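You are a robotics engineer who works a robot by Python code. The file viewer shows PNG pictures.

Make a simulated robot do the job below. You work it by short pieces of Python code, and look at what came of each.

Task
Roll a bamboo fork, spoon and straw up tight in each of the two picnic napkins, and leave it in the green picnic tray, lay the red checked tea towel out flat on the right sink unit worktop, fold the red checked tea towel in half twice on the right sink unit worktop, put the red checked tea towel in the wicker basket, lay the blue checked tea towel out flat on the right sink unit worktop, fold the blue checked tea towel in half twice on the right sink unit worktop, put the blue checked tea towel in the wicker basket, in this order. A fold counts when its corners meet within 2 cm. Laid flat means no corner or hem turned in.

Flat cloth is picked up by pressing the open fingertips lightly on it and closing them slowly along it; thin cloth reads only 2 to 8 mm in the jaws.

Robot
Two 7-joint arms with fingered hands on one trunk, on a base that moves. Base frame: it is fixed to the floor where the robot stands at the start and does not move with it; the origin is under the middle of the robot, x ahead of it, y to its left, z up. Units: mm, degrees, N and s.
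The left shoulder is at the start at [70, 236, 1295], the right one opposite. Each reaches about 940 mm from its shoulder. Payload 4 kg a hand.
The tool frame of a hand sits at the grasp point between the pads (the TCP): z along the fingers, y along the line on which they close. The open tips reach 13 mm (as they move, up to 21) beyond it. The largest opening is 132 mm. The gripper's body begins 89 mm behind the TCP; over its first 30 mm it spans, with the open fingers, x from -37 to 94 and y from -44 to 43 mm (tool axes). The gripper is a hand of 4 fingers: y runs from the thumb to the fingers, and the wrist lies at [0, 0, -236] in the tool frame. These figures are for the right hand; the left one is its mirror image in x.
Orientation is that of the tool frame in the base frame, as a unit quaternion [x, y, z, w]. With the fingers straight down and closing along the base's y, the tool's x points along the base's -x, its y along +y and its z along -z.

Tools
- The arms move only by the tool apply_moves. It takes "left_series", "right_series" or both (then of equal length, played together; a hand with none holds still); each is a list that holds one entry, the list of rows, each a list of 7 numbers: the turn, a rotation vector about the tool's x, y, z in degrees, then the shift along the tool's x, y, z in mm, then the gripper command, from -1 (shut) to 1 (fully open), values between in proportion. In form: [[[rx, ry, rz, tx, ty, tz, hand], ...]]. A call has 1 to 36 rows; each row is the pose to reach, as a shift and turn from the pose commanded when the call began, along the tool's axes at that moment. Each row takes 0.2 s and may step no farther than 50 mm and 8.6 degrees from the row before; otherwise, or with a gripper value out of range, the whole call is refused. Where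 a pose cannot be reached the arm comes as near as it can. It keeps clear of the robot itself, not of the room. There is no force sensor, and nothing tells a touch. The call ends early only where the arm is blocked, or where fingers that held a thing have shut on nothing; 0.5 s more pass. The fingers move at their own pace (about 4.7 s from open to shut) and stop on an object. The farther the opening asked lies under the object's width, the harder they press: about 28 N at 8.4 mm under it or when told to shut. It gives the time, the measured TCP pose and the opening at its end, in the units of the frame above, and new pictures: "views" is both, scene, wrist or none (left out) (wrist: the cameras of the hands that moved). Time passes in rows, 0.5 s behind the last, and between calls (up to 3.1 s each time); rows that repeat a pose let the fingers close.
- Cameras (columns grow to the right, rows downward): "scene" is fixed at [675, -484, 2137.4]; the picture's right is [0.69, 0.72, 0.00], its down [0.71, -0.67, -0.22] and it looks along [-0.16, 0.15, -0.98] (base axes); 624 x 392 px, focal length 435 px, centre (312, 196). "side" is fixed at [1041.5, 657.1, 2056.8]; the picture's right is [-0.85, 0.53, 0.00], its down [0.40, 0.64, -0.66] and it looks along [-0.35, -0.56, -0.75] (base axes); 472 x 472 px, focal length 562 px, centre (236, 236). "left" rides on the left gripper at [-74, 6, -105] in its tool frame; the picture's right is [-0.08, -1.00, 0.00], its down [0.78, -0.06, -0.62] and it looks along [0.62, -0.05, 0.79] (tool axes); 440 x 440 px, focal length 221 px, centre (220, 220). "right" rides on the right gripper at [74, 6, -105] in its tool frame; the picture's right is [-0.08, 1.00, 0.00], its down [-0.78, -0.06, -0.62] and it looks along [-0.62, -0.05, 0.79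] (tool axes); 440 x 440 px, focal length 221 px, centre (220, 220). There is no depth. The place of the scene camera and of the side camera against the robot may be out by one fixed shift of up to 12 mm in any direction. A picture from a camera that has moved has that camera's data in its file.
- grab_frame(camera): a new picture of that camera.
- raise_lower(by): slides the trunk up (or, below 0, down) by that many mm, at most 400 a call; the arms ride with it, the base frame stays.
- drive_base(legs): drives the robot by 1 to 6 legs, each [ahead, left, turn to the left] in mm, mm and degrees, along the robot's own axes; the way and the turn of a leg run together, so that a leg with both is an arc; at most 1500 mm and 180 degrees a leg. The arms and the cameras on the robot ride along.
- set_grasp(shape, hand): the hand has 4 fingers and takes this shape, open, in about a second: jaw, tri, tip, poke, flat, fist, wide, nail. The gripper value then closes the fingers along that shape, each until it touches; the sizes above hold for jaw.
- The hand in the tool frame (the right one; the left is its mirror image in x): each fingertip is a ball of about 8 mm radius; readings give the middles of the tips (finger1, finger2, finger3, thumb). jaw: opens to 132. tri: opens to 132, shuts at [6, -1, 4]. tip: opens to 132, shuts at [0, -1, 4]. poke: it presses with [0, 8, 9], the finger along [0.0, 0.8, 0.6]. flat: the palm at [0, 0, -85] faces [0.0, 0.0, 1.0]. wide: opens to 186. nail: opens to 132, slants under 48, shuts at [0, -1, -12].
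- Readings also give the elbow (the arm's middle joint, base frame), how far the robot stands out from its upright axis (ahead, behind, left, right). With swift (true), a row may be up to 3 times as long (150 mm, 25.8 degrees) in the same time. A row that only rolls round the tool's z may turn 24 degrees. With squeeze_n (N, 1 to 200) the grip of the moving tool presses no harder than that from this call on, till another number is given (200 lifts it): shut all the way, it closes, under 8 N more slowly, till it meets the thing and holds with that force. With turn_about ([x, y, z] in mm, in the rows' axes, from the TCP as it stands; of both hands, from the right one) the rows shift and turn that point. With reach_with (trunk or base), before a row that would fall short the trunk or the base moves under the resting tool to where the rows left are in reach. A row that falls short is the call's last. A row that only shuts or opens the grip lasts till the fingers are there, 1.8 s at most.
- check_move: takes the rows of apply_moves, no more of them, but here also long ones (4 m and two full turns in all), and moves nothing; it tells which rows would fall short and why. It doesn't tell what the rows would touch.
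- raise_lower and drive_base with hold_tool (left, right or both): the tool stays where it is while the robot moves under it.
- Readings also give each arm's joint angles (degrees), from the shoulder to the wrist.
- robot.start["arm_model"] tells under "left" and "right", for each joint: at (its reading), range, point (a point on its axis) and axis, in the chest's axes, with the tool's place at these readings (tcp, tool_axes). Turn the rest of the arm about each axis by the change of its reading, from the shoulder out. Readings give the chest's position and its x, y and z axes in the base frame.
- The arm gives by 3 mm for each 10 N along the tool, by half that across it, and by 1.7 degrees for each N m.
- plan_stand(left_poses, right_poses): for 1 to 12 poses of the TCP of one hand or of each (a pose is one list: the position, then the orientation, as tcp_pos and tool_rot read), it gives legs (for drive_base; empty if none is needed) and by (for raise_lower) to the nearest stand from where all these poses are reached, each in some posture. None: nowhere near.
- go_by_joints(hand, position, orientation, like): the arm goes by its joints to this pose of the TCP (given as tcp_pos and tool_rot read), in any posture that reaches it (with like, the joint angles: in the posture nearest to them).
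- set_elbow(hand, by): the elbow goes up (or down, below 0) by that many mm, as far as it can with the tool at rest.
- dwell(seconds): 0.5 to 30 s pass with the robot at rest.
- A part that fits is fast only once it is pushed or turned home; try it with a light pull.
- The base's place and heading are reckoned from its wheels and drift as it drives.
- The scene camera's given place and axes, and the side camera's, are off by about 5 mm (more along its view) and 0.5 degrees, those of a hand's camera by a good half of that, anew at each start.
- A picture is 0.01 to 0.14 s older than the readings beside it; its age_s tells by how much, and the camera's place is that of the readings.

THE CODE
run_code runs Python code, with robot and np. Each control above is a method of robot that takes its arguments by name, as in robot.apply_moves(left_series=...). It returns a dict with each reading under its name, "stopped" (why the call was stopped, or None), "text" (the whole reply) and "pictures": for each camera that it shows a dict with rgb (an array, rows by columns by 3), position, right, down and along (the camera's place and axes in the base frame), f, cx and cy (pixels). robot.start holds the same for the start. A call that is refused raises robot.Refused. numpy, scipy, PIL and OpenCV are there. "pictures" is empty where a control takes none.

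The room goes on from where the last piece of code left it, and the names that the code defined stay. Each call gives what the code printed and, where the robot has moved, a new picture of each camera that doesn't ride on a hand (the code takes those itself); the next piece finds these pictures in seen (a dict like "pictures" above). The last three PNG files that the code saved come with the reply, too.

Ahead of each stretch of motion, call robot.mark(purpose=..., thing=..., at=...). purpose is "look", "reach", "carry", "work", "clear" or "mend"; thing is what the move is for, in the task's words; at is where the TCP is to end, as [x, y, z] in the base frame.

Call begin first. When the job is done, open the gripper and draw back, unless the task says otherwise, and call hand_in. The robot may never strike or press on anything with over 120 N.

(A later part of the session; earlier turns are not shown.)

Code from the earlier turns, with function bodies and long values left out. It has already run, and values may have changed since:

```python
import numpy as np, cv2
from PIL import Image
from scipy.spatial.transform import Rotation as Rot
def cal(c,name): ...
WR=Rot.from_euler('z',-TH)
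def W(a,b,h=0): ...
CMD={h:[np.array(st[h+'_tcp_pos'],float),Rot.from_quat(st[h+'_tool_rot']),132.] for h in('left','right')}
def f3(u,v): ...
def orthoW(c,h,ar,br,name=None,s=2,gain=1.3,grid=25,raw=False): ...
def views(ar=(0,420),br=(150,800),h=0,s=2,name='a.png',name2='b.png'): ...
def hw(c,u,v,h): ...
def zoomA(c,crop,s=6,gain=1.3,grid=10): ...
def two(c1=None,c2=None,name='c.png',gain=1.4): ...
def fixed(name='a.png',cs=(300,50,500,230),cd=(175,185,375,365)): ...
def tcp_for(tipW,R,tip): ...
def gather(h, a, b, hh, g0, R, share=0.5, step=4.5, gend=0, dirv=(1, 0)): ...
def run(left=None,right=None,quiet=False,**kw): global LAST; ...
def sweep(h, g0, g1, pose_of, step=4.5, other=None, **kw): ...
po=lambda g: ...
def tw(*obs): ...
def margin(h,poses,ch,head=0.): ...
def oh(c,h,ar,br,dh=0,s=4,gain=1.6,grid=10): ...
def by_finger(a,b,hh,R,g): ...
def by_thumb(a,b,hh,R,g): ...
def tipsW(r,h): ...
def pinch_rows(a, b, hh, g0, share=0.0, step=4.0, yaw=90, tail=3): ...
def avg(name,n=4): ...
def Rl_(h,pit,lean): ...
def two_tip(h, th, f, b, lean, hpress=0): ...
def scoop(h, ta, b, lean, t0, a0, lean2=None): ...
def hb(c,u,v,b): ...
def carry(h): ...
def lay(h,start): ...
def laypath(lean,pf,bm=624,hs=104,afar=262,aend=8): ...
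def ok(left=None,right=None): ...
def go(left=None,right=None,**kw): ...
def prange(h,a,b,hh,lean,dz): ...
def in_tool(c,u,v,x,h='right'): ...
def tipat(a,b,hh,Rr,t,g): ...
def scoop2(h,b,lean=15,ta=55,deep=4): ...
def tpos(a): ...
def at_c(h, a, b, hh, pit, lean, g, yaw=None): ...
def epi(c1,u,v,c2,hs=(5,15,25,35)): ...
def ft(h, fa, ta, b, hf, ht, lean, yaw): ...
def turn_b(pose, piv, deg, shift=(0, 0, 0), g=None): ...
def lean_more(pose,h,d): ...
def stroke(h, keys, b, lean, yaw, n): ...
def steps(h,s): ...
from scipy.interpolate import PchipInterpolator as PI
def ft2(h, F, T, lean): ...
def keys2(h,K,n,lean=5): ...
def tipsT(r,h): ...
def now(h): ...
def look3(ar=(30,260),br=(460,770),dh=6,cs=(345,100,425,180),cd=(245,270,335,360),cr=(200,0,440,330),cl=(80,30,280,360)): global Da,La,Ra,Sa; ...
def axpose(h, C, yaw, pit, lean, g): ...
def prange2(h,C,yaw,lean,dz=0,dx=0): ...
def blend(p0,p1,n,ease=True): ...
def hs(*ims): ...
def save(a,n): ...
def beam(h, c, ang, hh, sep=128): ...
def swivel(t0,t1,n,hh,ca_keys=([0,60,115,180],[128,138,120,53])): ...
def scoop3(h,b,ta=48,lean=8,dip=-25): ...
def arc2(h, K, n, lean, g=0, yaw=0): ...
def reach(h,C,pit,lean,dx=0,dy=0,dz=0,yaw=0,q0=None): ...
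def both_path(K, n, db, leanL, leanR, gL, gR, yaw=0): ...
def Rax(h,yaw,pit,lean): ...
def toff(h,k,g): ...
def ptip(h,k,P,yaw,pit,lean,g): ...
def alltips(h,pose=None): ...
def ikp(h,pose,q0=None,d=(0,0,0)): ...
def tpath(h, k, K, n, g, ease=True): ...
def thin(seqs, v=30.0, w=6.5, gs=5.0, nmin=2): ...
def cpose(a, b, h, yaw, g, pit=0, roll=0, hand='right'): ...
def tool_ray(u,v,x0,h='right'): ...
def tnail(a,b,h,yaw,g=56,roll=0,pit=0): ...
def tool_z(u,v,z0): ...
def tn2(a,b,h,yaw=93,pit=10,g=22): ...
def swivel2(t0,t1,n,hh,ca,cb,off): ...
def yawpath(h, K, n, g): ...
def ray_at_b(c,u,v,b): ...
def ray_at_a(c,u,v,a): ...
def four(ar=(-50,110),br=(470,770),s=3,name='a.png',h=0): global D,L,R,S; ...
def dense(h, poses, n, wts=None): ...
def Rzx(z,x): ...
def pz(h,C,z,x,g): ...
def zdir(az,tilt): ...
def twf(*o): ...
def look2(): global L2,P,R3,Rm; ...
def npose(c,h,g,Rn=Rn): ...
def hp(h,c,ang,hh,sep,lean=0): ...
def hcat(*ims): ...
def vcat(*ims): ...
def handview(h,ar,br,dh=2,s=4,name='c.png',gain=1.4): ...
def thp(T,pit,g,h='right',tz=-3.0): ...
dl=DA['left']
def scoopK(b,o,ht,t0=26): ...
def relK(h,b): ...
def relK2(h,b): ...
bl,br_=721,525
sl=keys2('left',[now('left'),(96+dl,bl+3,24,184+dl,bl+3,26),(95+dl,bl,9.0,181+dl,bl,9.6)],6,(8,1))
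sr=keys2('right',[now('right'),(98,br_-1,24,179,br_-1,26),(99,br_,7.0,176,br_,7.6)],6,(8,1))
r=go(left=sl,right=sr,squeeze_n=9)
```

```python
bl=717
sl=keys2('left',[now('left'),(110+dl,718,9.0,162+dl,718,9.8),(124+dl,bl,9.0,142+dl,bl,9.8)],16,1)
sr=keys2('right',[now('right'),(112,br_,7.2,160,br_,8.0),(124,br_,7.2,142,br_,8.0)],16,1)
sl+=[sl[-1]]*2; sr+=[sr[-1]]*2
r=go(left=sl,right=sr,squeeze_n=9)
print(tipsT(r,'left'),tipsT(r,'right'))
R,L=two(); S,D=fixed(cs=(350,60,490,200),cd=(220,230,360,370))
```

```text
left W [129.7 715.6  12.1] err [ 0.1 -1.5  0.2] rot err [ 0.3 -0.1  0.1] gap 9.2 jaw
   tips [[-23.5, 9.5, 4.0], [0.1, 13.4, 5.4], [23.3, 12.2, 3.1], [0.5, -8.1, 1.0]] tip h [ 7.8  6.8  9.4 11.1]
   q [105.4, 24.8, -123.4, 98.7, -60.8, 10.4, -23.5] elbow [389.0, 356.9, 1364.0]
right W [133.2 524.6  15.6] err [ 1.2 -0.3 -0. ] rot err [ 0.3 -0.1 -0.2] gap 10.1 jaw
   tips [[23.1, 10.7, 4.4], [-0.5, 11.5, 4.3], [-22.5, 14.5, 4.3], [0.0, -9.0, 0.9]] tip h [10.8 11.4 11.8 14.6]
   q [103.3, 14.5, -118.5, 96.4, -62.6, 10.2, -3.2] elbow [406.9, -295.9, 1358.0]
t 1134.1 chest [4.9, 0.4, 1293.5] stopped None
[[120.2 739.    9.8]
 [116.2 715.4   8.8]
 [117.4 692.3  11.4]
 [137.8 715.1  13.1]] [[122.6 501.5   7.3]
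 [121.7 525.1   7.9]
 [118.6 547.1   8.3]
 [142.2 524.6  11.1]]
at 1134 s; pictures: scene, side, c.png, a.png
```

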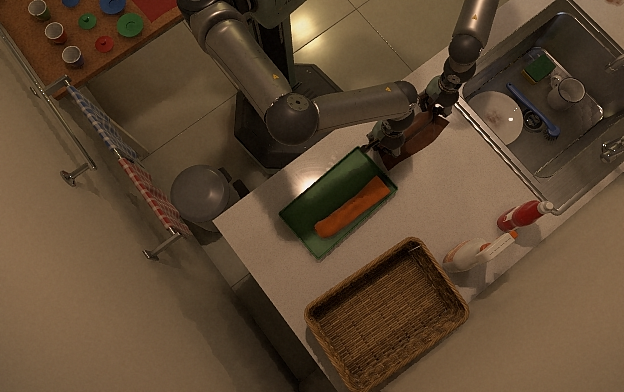

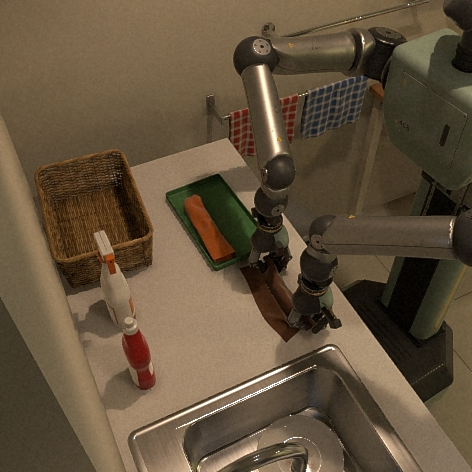

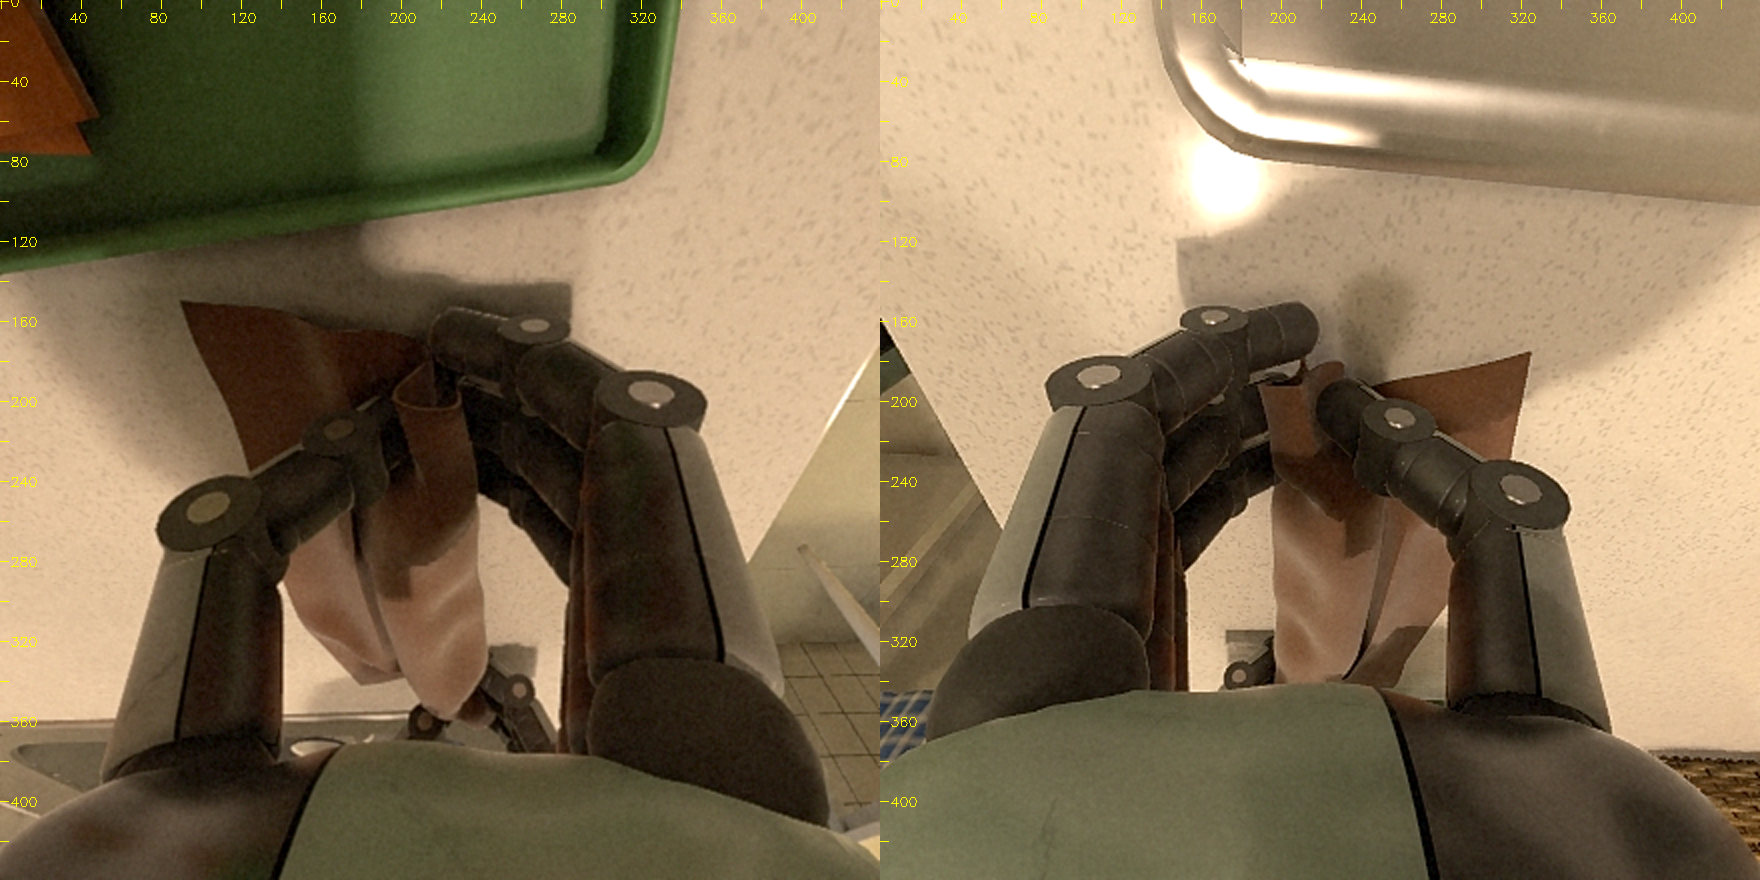

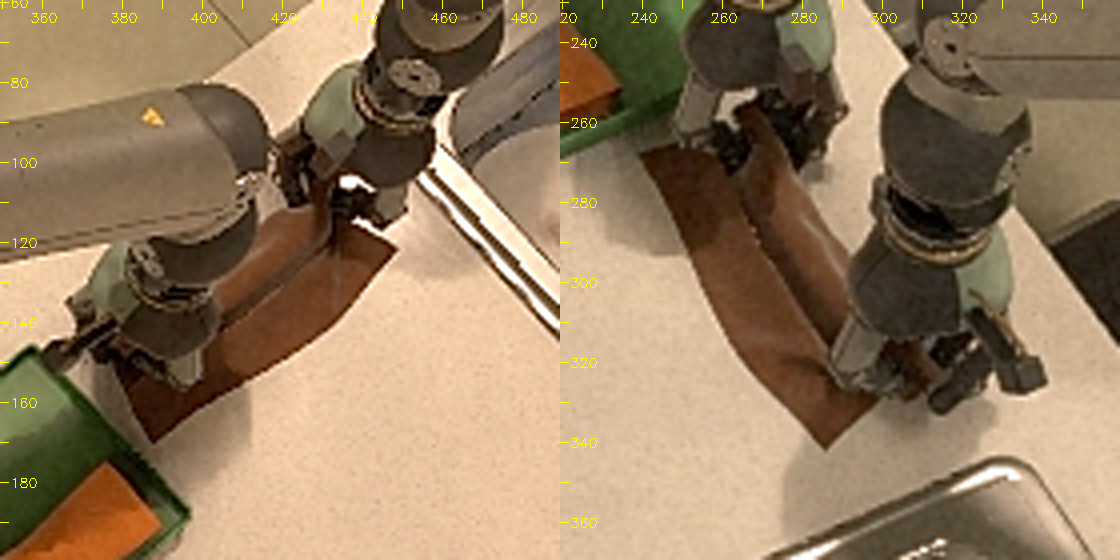

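```python
robot.mark(purpose='carry',thing='brown napkin roll',at=W(149,230,14).tolist())
def shifted(h,d,base=None):
    p,Rr,g=base or CMD[h]; return (p+WR.apply(d),Rr,g)
zs=(2,5,9,14,20,27,35)
r=go(left=[shifted('left',(0,0,z)) for z in zs],right=[shifted('right',(0,0,z)) for z in zs])
print(tipsT(r,'left'),tipsT(r,'right'))
R,L=two(); S,D=fixed(cs=(350,60,490,200),cd=(220,230,360,370))
```

```text
left W [129.2 715.8  46.6] err [-0.3 -1.2 -0.3] rot err [ 0.3 -0.1  0.1] gap 7.3 jaw
   tips [[-23.0, 7.1, 3.4], [-0.3, 12.3, 4.7], [22.8, 9.6, 3.8], [1.1, -7.2, 1.8]] tip h [42.9 42.  43.2 44.8]
   q [108.9, 25.8, -121.5, 100.4, -63.7, 13.1, -22.9] elbow [382.0, 363.1, 1383.0]
right W [132.5 524.4  50.3] err [ 0.5 -0.5 -0.3] rot err [ 0.3 -0.1 -0.2] gap 7.0 jaw
   tips [[23.1, 8.1, 4.7], [-0.6, 11.5, 6.3], [-22.7, 9.6, 4.1], [0.3, -7.8, 0.7]] tip h [45.2 44.1 46.7 49.5]
   q [106.6, 15.5, -116.2, 98.3, -65.2, 12.9, -2.6] elbow [401.8, -301.0, 1378.0]
t 1135.9 chest [5.0, 0.6, 1293.4] stopped None
[[122.1 738.8  44.9]
 [116.9 716.1  44. ]
 [119.6 693.   45.2]
 [136.4 714.7  46.8]] [[124.5 501.4  41.7]
 [121.  525.1  40.6]
 [122.8 547.2  43.2]
 [140.3 524.2  46. ]]
at 1136 s; pictures: scene, side, c.png, a.png
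```

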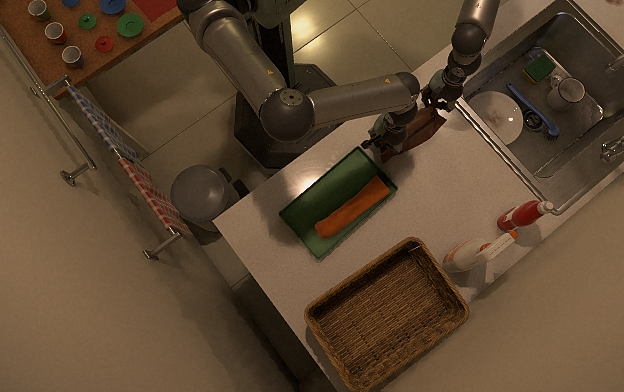

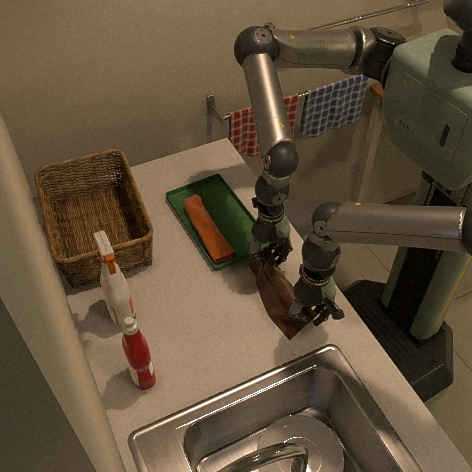

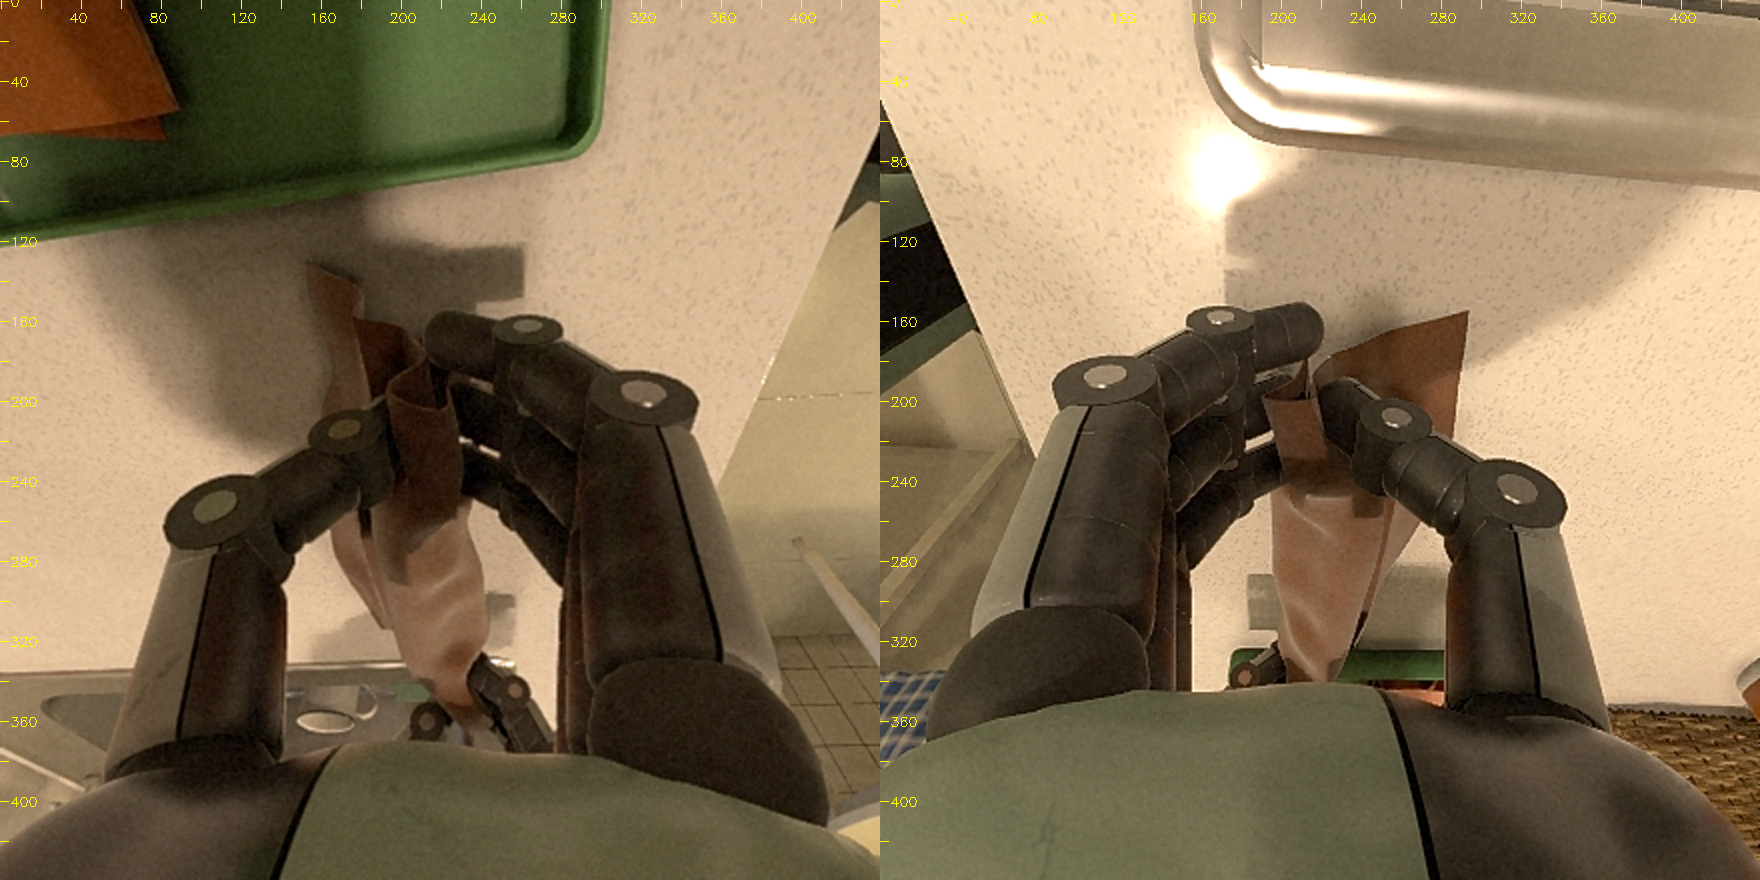

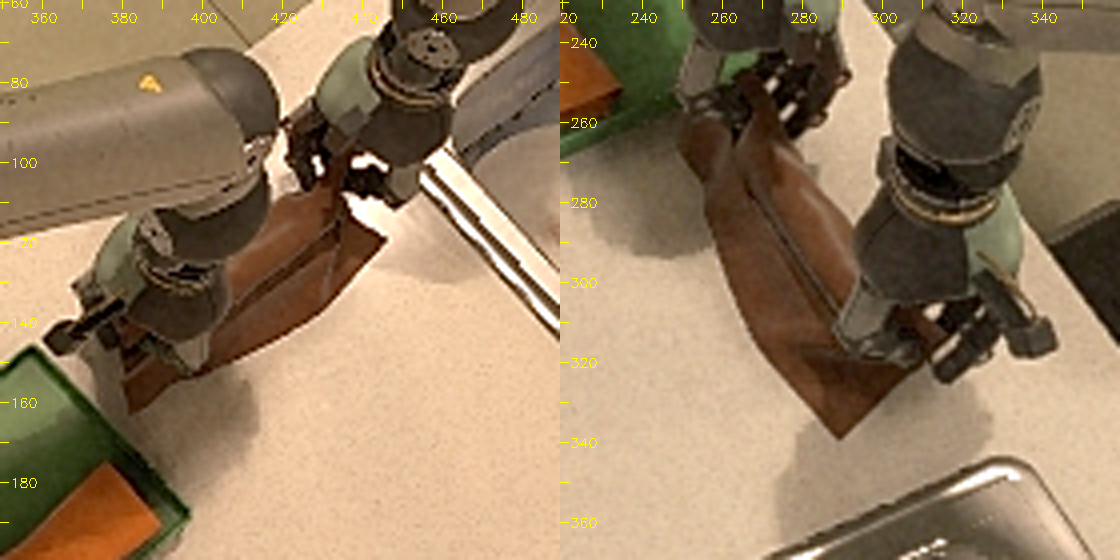

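```python
sl=dense('left',[shifted('left',(-8,0,35)),shifted('left',(-25,-12,68))],7); sr=dense('right',[shifted('right',(-8,0,35)),shifted('right',(-25,-12,68))],7)
r=go(left=sl,right=sr)
R,L=two(); S,D=fixed(cs=(350,50,490,190),cd=(220,210,360,350))
S=cal(avg('scene',4),'scene'); D=cal(avg('side',4),'side')
Image.fromarray(hcat(orthoW(S,10,(60,300),(140,510),s=2.4,gain=1.6,grid=20),orthoW(D,10,(60,300),(140,510),s=2.4,gain=1.4,grid=20))).save('b.png')
```

```text
left W [105.1 703.7 114.8] err [ 0.6 -1.4 -0.1] rot err [ 0.1 -0.2  0.1] gap 7.3 jaw
   tips [[-23.0, 7.1, 3.4], [-0.3, 12.3, 4.7], [22.8, 9.6, 3.8], [1.1, -7.2, 1.8]] tip h [111.2 110.2 111.4 112.9]
   q [115.7, 27.8, -116.5, 107.2, -69.3, 18.0, -18.3] elbow [365.1, 372.9, 1419.9]
right W [107.4 512.4 118.1] err [ 0.4 -0.5 -0.5] rot err [ 0.3 -0.1  0.2] gap 6.8 jaw
   tips [[23.1, 8.1, 4.7], [-0.6, 11.5, 6.3], [-22.7, 9.6, 4.1], [0.3, -7.8, 0.7]] tip h [113.  111.9 114.5 117.3]
   q [114.0, 19.6, -111.9, 106.4, -69.6, 18.0, 1.9] elbow [383.2, -324.0, 1420.1]
t 1137.8 chest [4.8, 0.2, 1293.0] stopped None
at 1138 s; pictures: scene, side, c.png, a.png, b.png
```

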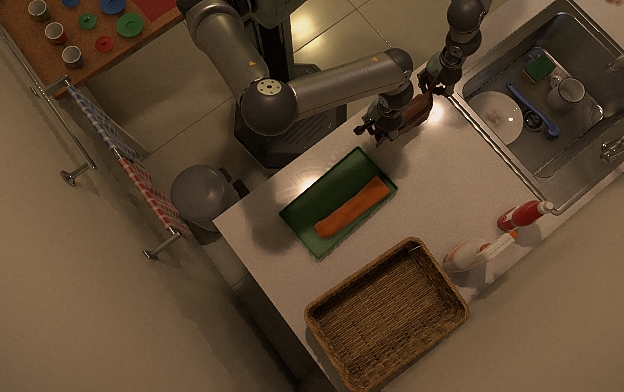

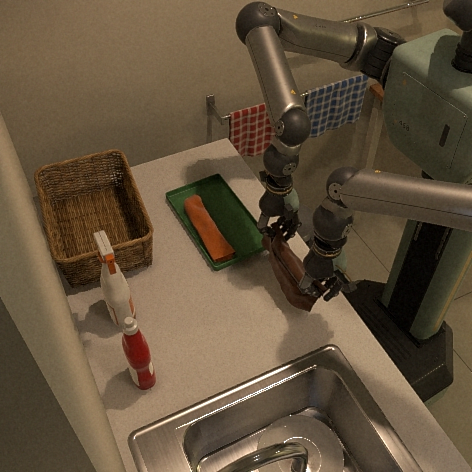

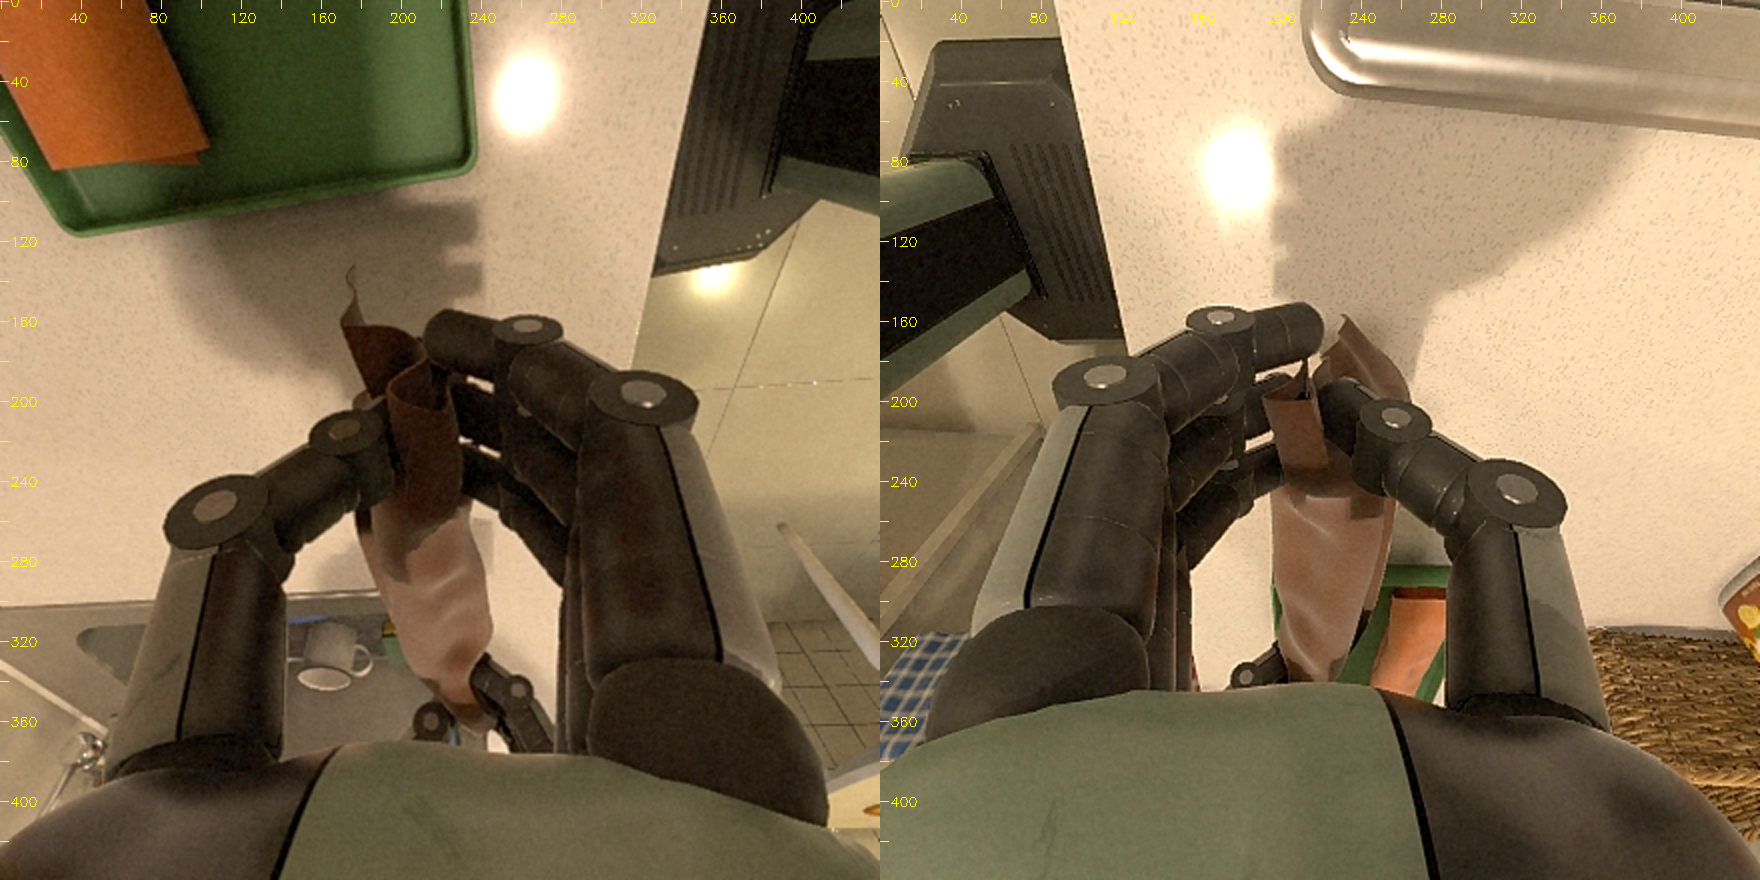

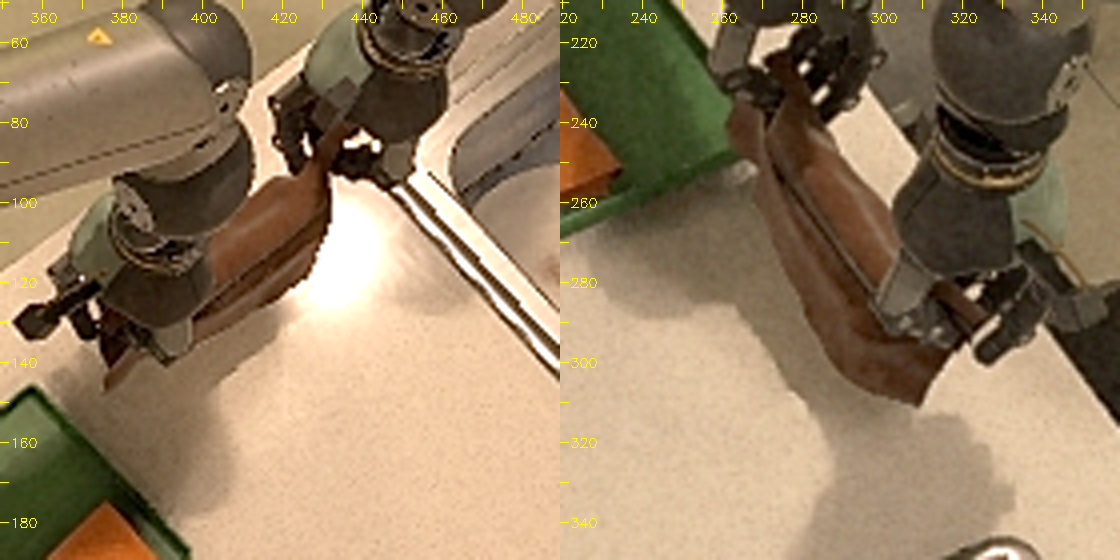

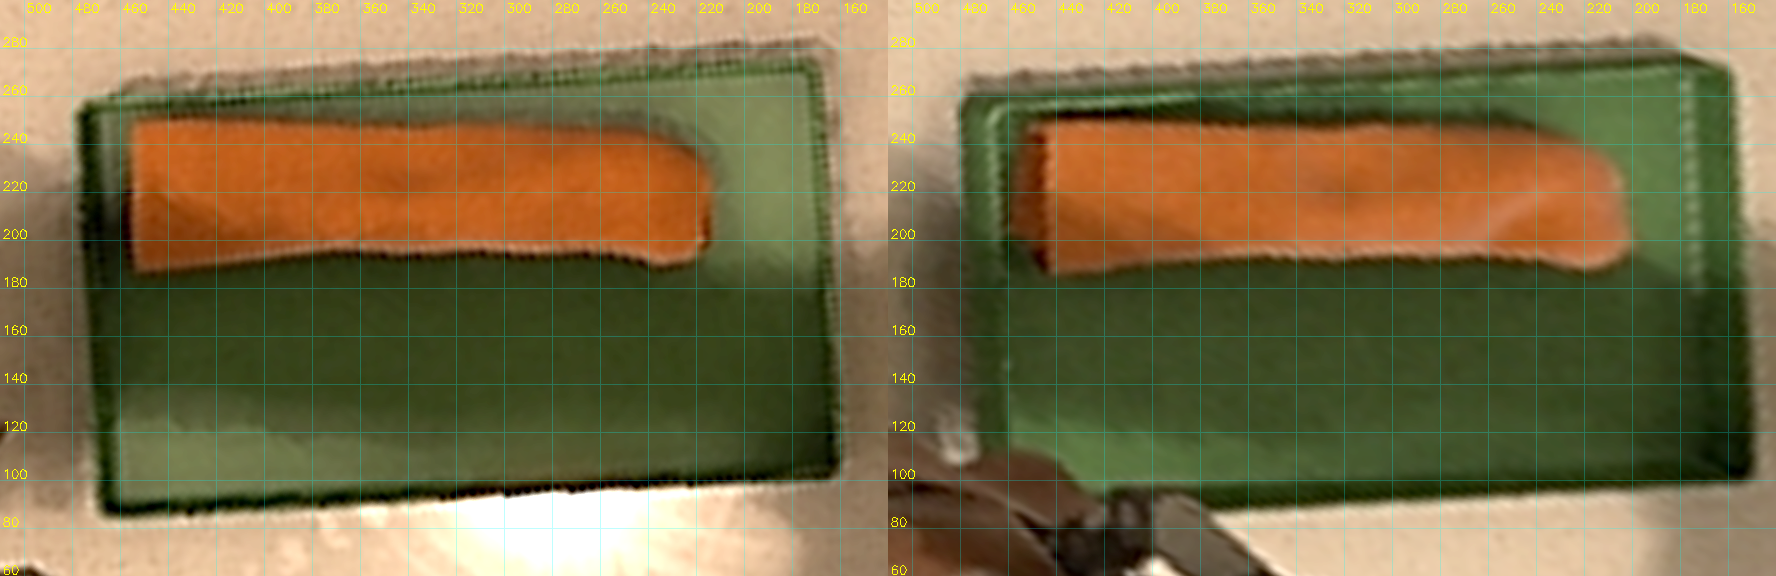

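```python
Rc,Lc=cal(R,'right'),cal(L,'left')
print(tw((Rc,176,132),(S,376,147)),tw((Lc,230,156),(D,309,311)),tw((S,426,120),(D,289,302)))
Image.fromarray(hcat(zoomA(S,(365,80,445,160),10,2.0,10),zoomA(D,(250,220,340,320),8,2.0,10))).save('a.png')
for a,h,p in ((70,112,0),(80,70,0),(150,14,0),(150,14,-15),(70,90,20)):
    print(a,h,p,ikp('left',axpose('left',(a-5,413,h),3,p,1,0)),ikp('right',axpose('right',(a+5,221,h),3,p,1,0)))
```

```text
(array([133., 485.,  71.]), [2.8, 2.8]) (array([115., 699.,  29.]), [0.7, 0.7]) (array([152., 664.,  44.]), [1.8, 1.8])
70 112 0 (0.0, 8, array([ 114.,  -15., -110.,   85.,  -65.,   25.,    8.])) (0.0, 3, array([ 126.,   66., -125.,  122.,  -81.,   12.,  -35.]))
80 70 0 (0.0, 8, array([ 107.,  -15., -111.,   81.,  -67.,   20.,    5.])) (0.0, 6, array([ 115.,   66., -121.,  119.,  -78.,    6.,  -36.]))
150 14 0 (0.0, 2, array([  95.,  -21., -114.,   56.,  -70.,   18.,  -13.])) (0.0, 11, array([ 101.,   58., -115.,  101.,  -73.,    4.,  -45.]))
150 14 -15 (0.0, 7, array([  95.,  -16., -109.,   73.,  -70.,   -5.,   -2.])) (0.0, 16, array([  91.,   69., -102.,  114.,  -68.,  -15.,  -44.]))
70 90 20 (0.0, 2, array([ 109.,  -21., -121.,   63.,  -64.,   52.,   -6.])) (0.0, 4, array([ 121.,   49., -134.,  102.,  -80.,   31.,  -44.]))
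at 1138 s; pictures: a.png
```

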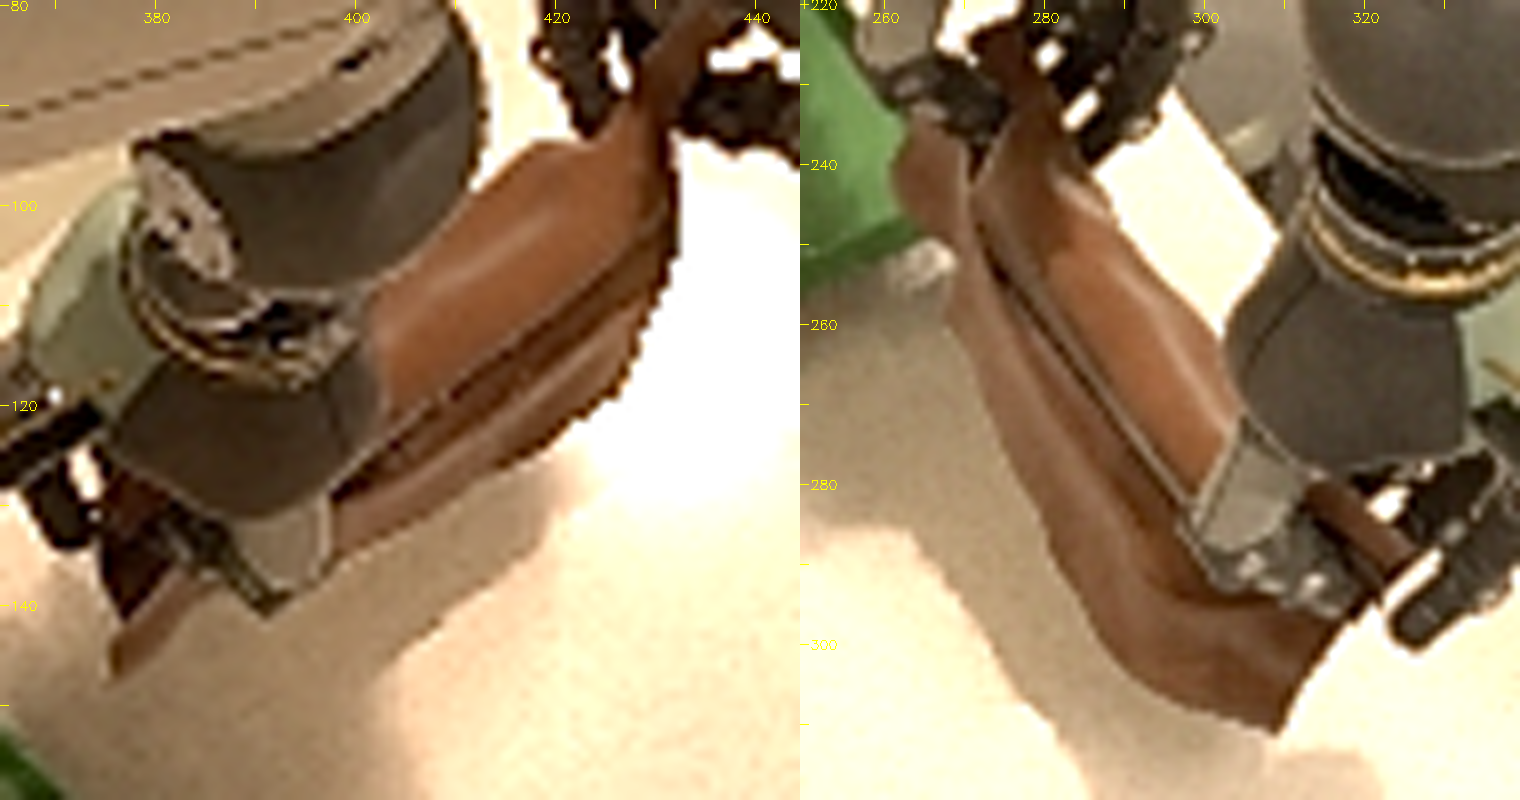

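```python
def rollP(h,a,bc,H,pit=0,yaw=3,g=0):
    sg=1 if h=='left' else -1; d=Rot.from_euler('z',yaw,degrees=True).apply([0,sg*96,0])
    return axpose(h,(a+d[0]+(dl if sg>0 else 0),bc+d[1],H+(1.8 if sg>0 else 0)),yaw,pit,1,g)
def rollpath(K,n):
    K=np.array(K,float); d=np.r_[0,np.cumsum(np.linalg.norm(np.diff(K[:,:3],axis=0),axis=1))]; f=PI(d,K); out={'left':[],'right':[]}
    for t in np.linspace(0,1,n+1)[1:]:
        k=f((0.6*t+0.4*(3*t*t-2*t**3))*d[-1])
        for h in out: out[h].append(rollP(h,*k))
    return out
print(np.round(now('left'),1),np.round(now('right'),1))
t=rollpath([(108,609,110.6,0,0),(60,590,104,0,0),(34,500,98,0,1),(30,400,92,0,2.5),(34,319,82,0,3)],18)
r=go(**t)
if r:
    R,L=two(); S,D=fixed(cs=(260,110,400,250),cd=(170,140,310,280))
```

```text
[ 96.5 705.  112.  114.5 705.  112.8] [ 99.  513.  110.2 117.  513.  111. ]
left W [ 25.7 413.8  85.9] err [ 0.2 -1.1 -0.4] rot err [-0.1  0.1  0. ] gap 7.0 jaw
   tips [[-23.0, 7.1, 3.4], [-0.3, 12.3, 4.7], [22.8, 9.6, 3.8], [1.1, -7.2, 1.8]] tip h [82.1 81.2 82.5 84.1]
   q [108.8, -12.3, -105.5, 93.1, -68.3, 16.9, 13.6] elbow [387.9, 132.1, 1393.9]
right W [ 38.7 221.8  88.8] err [ 0.6 -1.2 -1.2] rot err [-0.1 -0.2  0.3] gap 6.8 jaw
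   tips [[23.1, 8.1, 4.7], [-0.6, 11.5, 6.3], [-22.7, 9.6, 4.1], [0.3, -7.8, 0.7]] tip h [83.6 82.5 85.2 88.1]
   q [124.2, 70.0, -126.1, 129.8, -79.2, 6.8, -30.1] elbow [198.0, -553.0, 1358.9]
t 1142.8 chest [4.0, -2.7, 1294.2] stopped None
at 1143 s; pictures: scene, side, c.png, a.png
```

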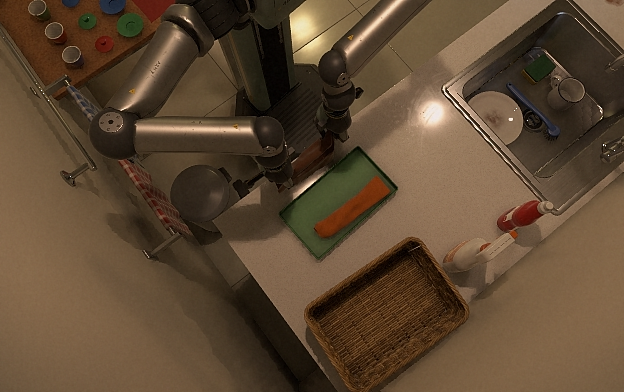

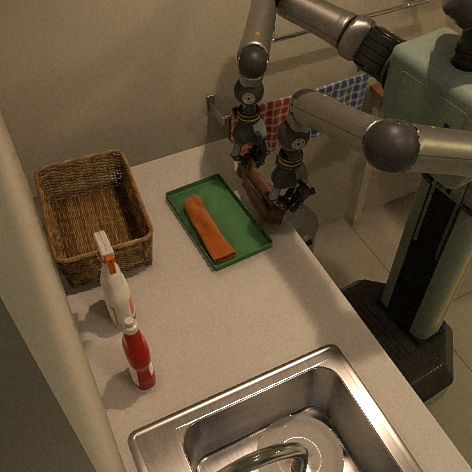

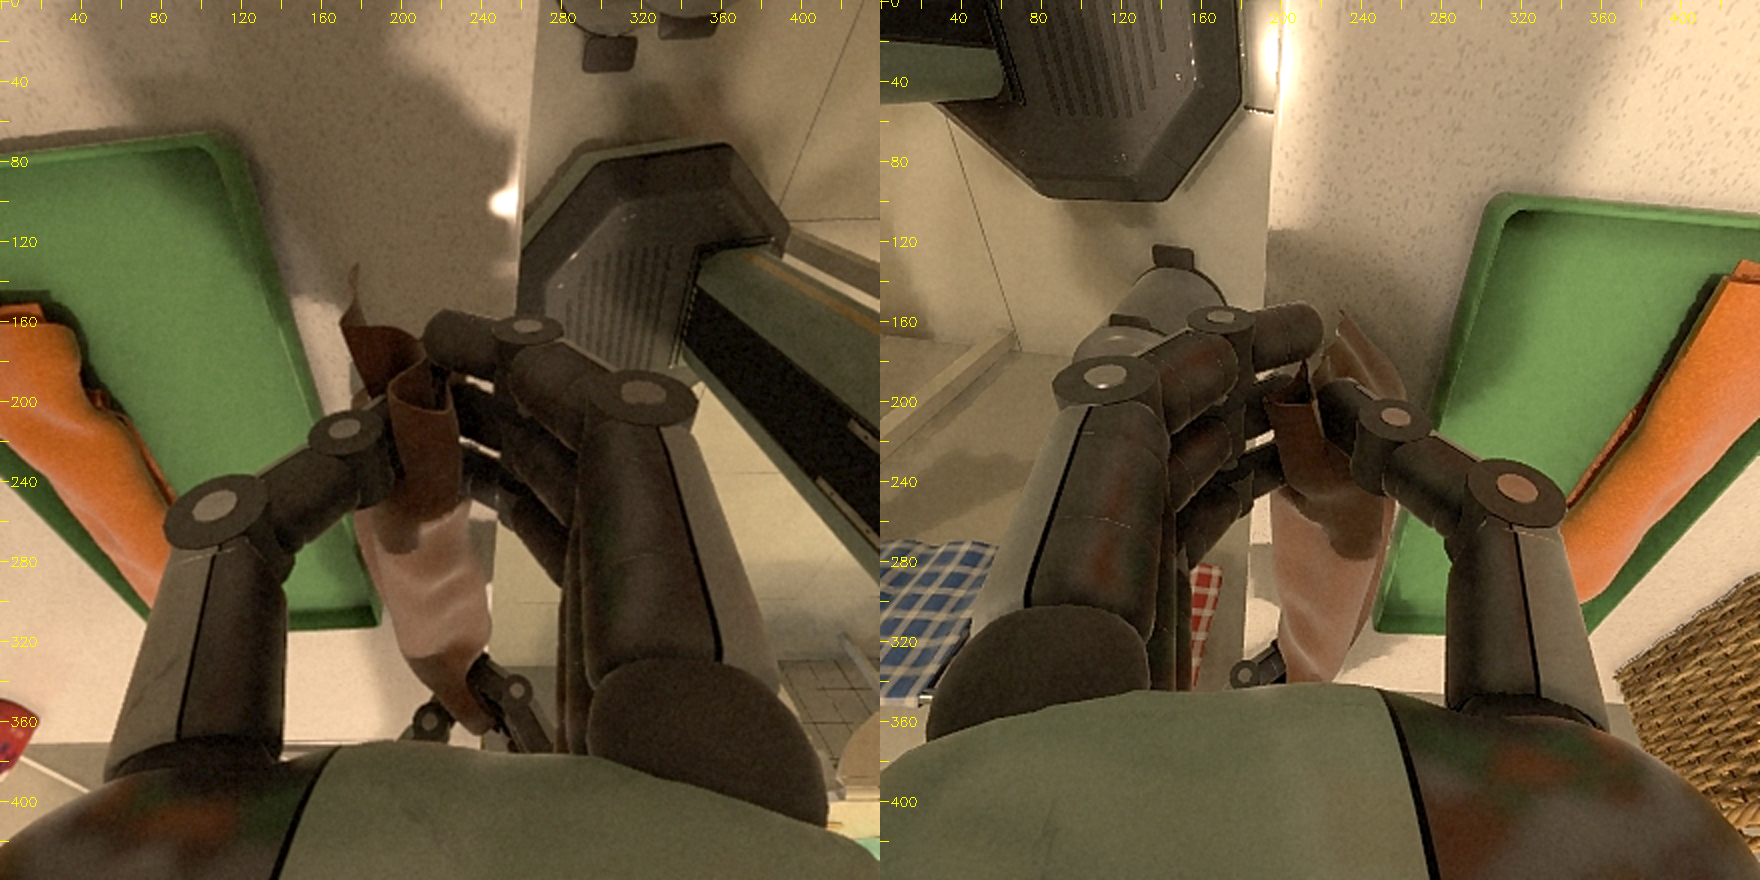

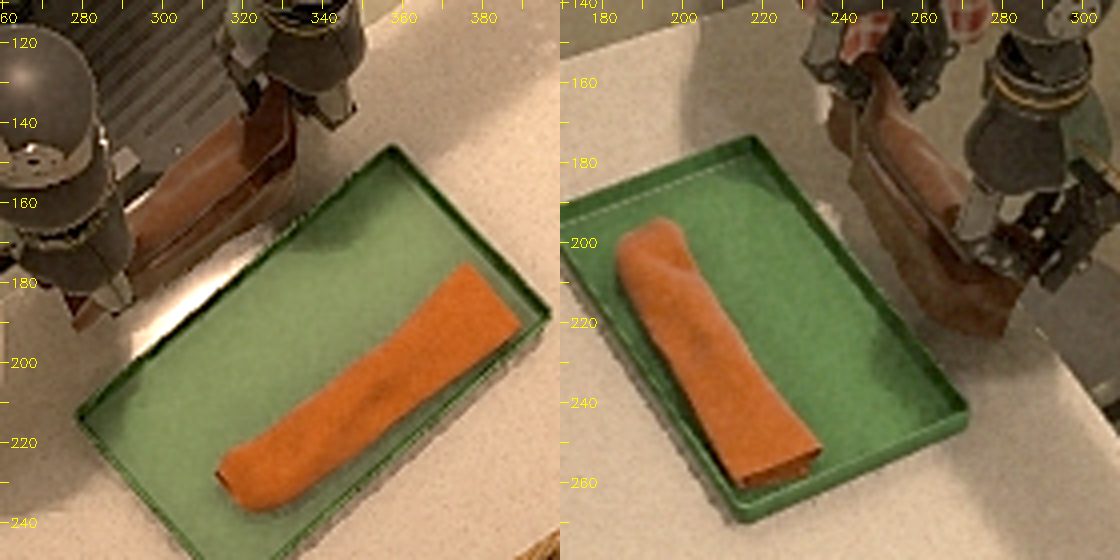

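```python
t=rollpath([(34,319,82,0,3),(48,319,68,3,3),(70,319,58,5,3),(95,319,53,5,3)],9)
r=go(**t)
if r:
    R,L=two(); S,D=fixed(cs=(260,110,400,250),cd=(170,140,310,280))
```

```text
left W [ 86.9 413.6  56.5] err [ 0.  -1.3 -0.9] rot err [ 0.2 -0.2  0.1] gap 7.0 jaw
   tips [[-23.0, 7.1, 3.4], [-0.3, 12.3, 4.7], [22.8, 9.6, 3.8], [1.1, -7.2, 1.8]] tip h [53.4 52.9 53.8 54.1]
   q [105.7, -16.4, -113.6, 74.8, -65.4, 26.4, 0.2] elbow [385.9, 110.1, 1370.0]
right W [ 99.8 222.2  60.2] err [ 0.4 -0.8 -0.9] rot err [-0.1 -0.3  0. ] gap 6.8 jaw
   tips [[23.1, 8.1, 4.7], [-0.6, 11.5, 6.3], [-22.7, 9.6, 4.1], [0.3, -7.8, 0.7]] tip h [55.7 55.  57.5 58.8]
   q [115.9, 59.1, -126.1, 111.7, -74.8, 11.7, -38.0] elbow [258.1, -520.0, 1365.0]
t 1145.1 chest [4.8, -2.8, 1293.3] stopped None
at 1145 s; pictures: scene, side, c.png, a.png
```

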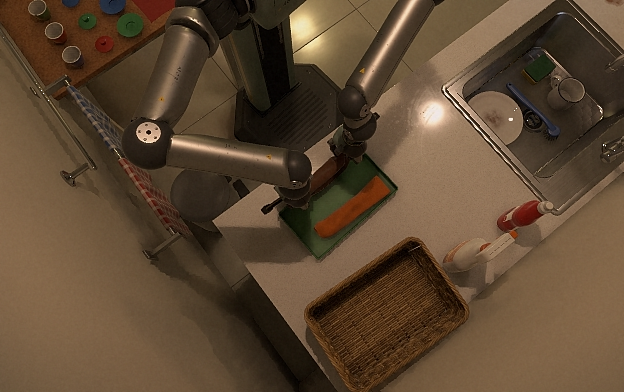

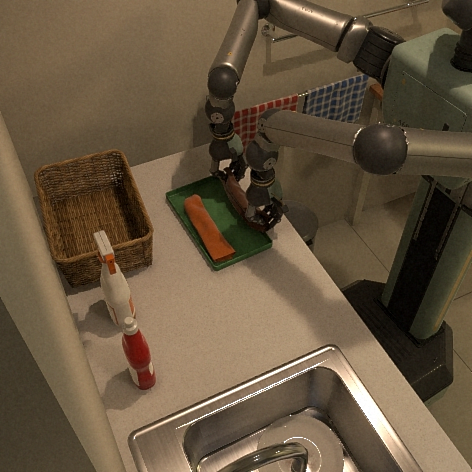

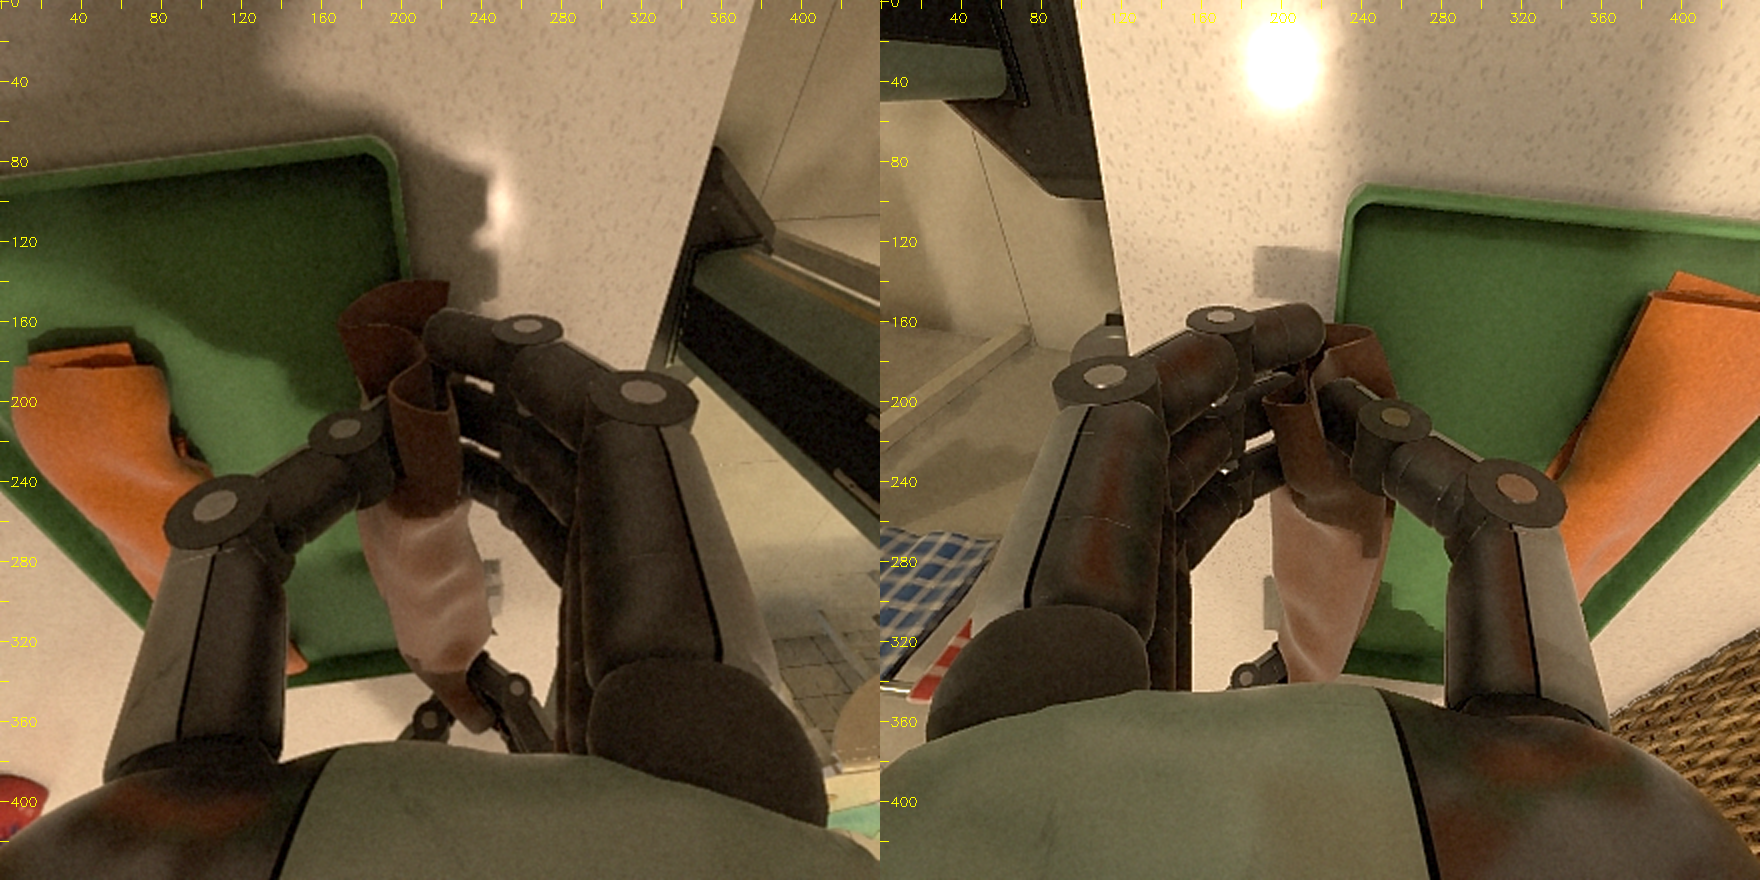

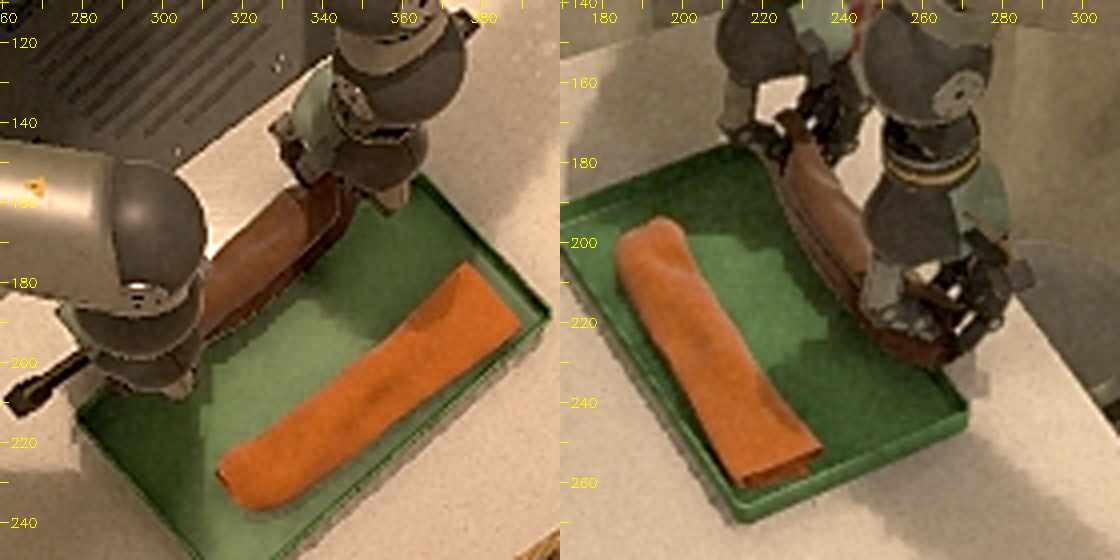

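```python
t=rollpath([(95,319,53,5,3),(118,319,47,5,3),(136,319,35,3,3),(148,319,23,0,3)],9)
r=go(**t)
if r:
    R,L=two(); S,D=fixed(cs=(260,110,400,250),cd=(170,140,310,280))
```

```text
left W [139.2 413.   26.1] err [-0.3 -1.9 -1.2] rot err [-0.2  0.1  0.2] gap 7.3 jaw
   tips [[-23.0, 7.1, 3.4], [-0.3, 12.3, 4.7], [22.8, 9.6, 3.8], [1.1, -7.2, 1.8]] tip h [22.3 21.4 22.8 24.3]
   q [102.4, -20.1, -119.7, 64.6, -62.1, 24.8, -5.0] elbow [382.9, 90.0, 1347.1]
right W [152.3 222.3  30. ] err [ 0.3 -0.7 -1. ] rot err [-0.1 -0.1 -0.2] gap 6.8 jaw
   tips [[23.1, 8.1, 4.7], [-0.6, 11.5, 6.3], [-22.7, 9.6, 4.1], [0.3, -7.8, 0.7]] tip h [24.9 23.7 26.3 29.3]
   q [111.4, 55.2, -127.5, 103.8, -67.4, 7.7, -41.3] elbow [281.1, -506.0, 1357.1]
t 1147.5 chest [4.8, -3.0, 1294.2] stopped None
at 1147 s; pictures: scene, side, c.png, a.png
```

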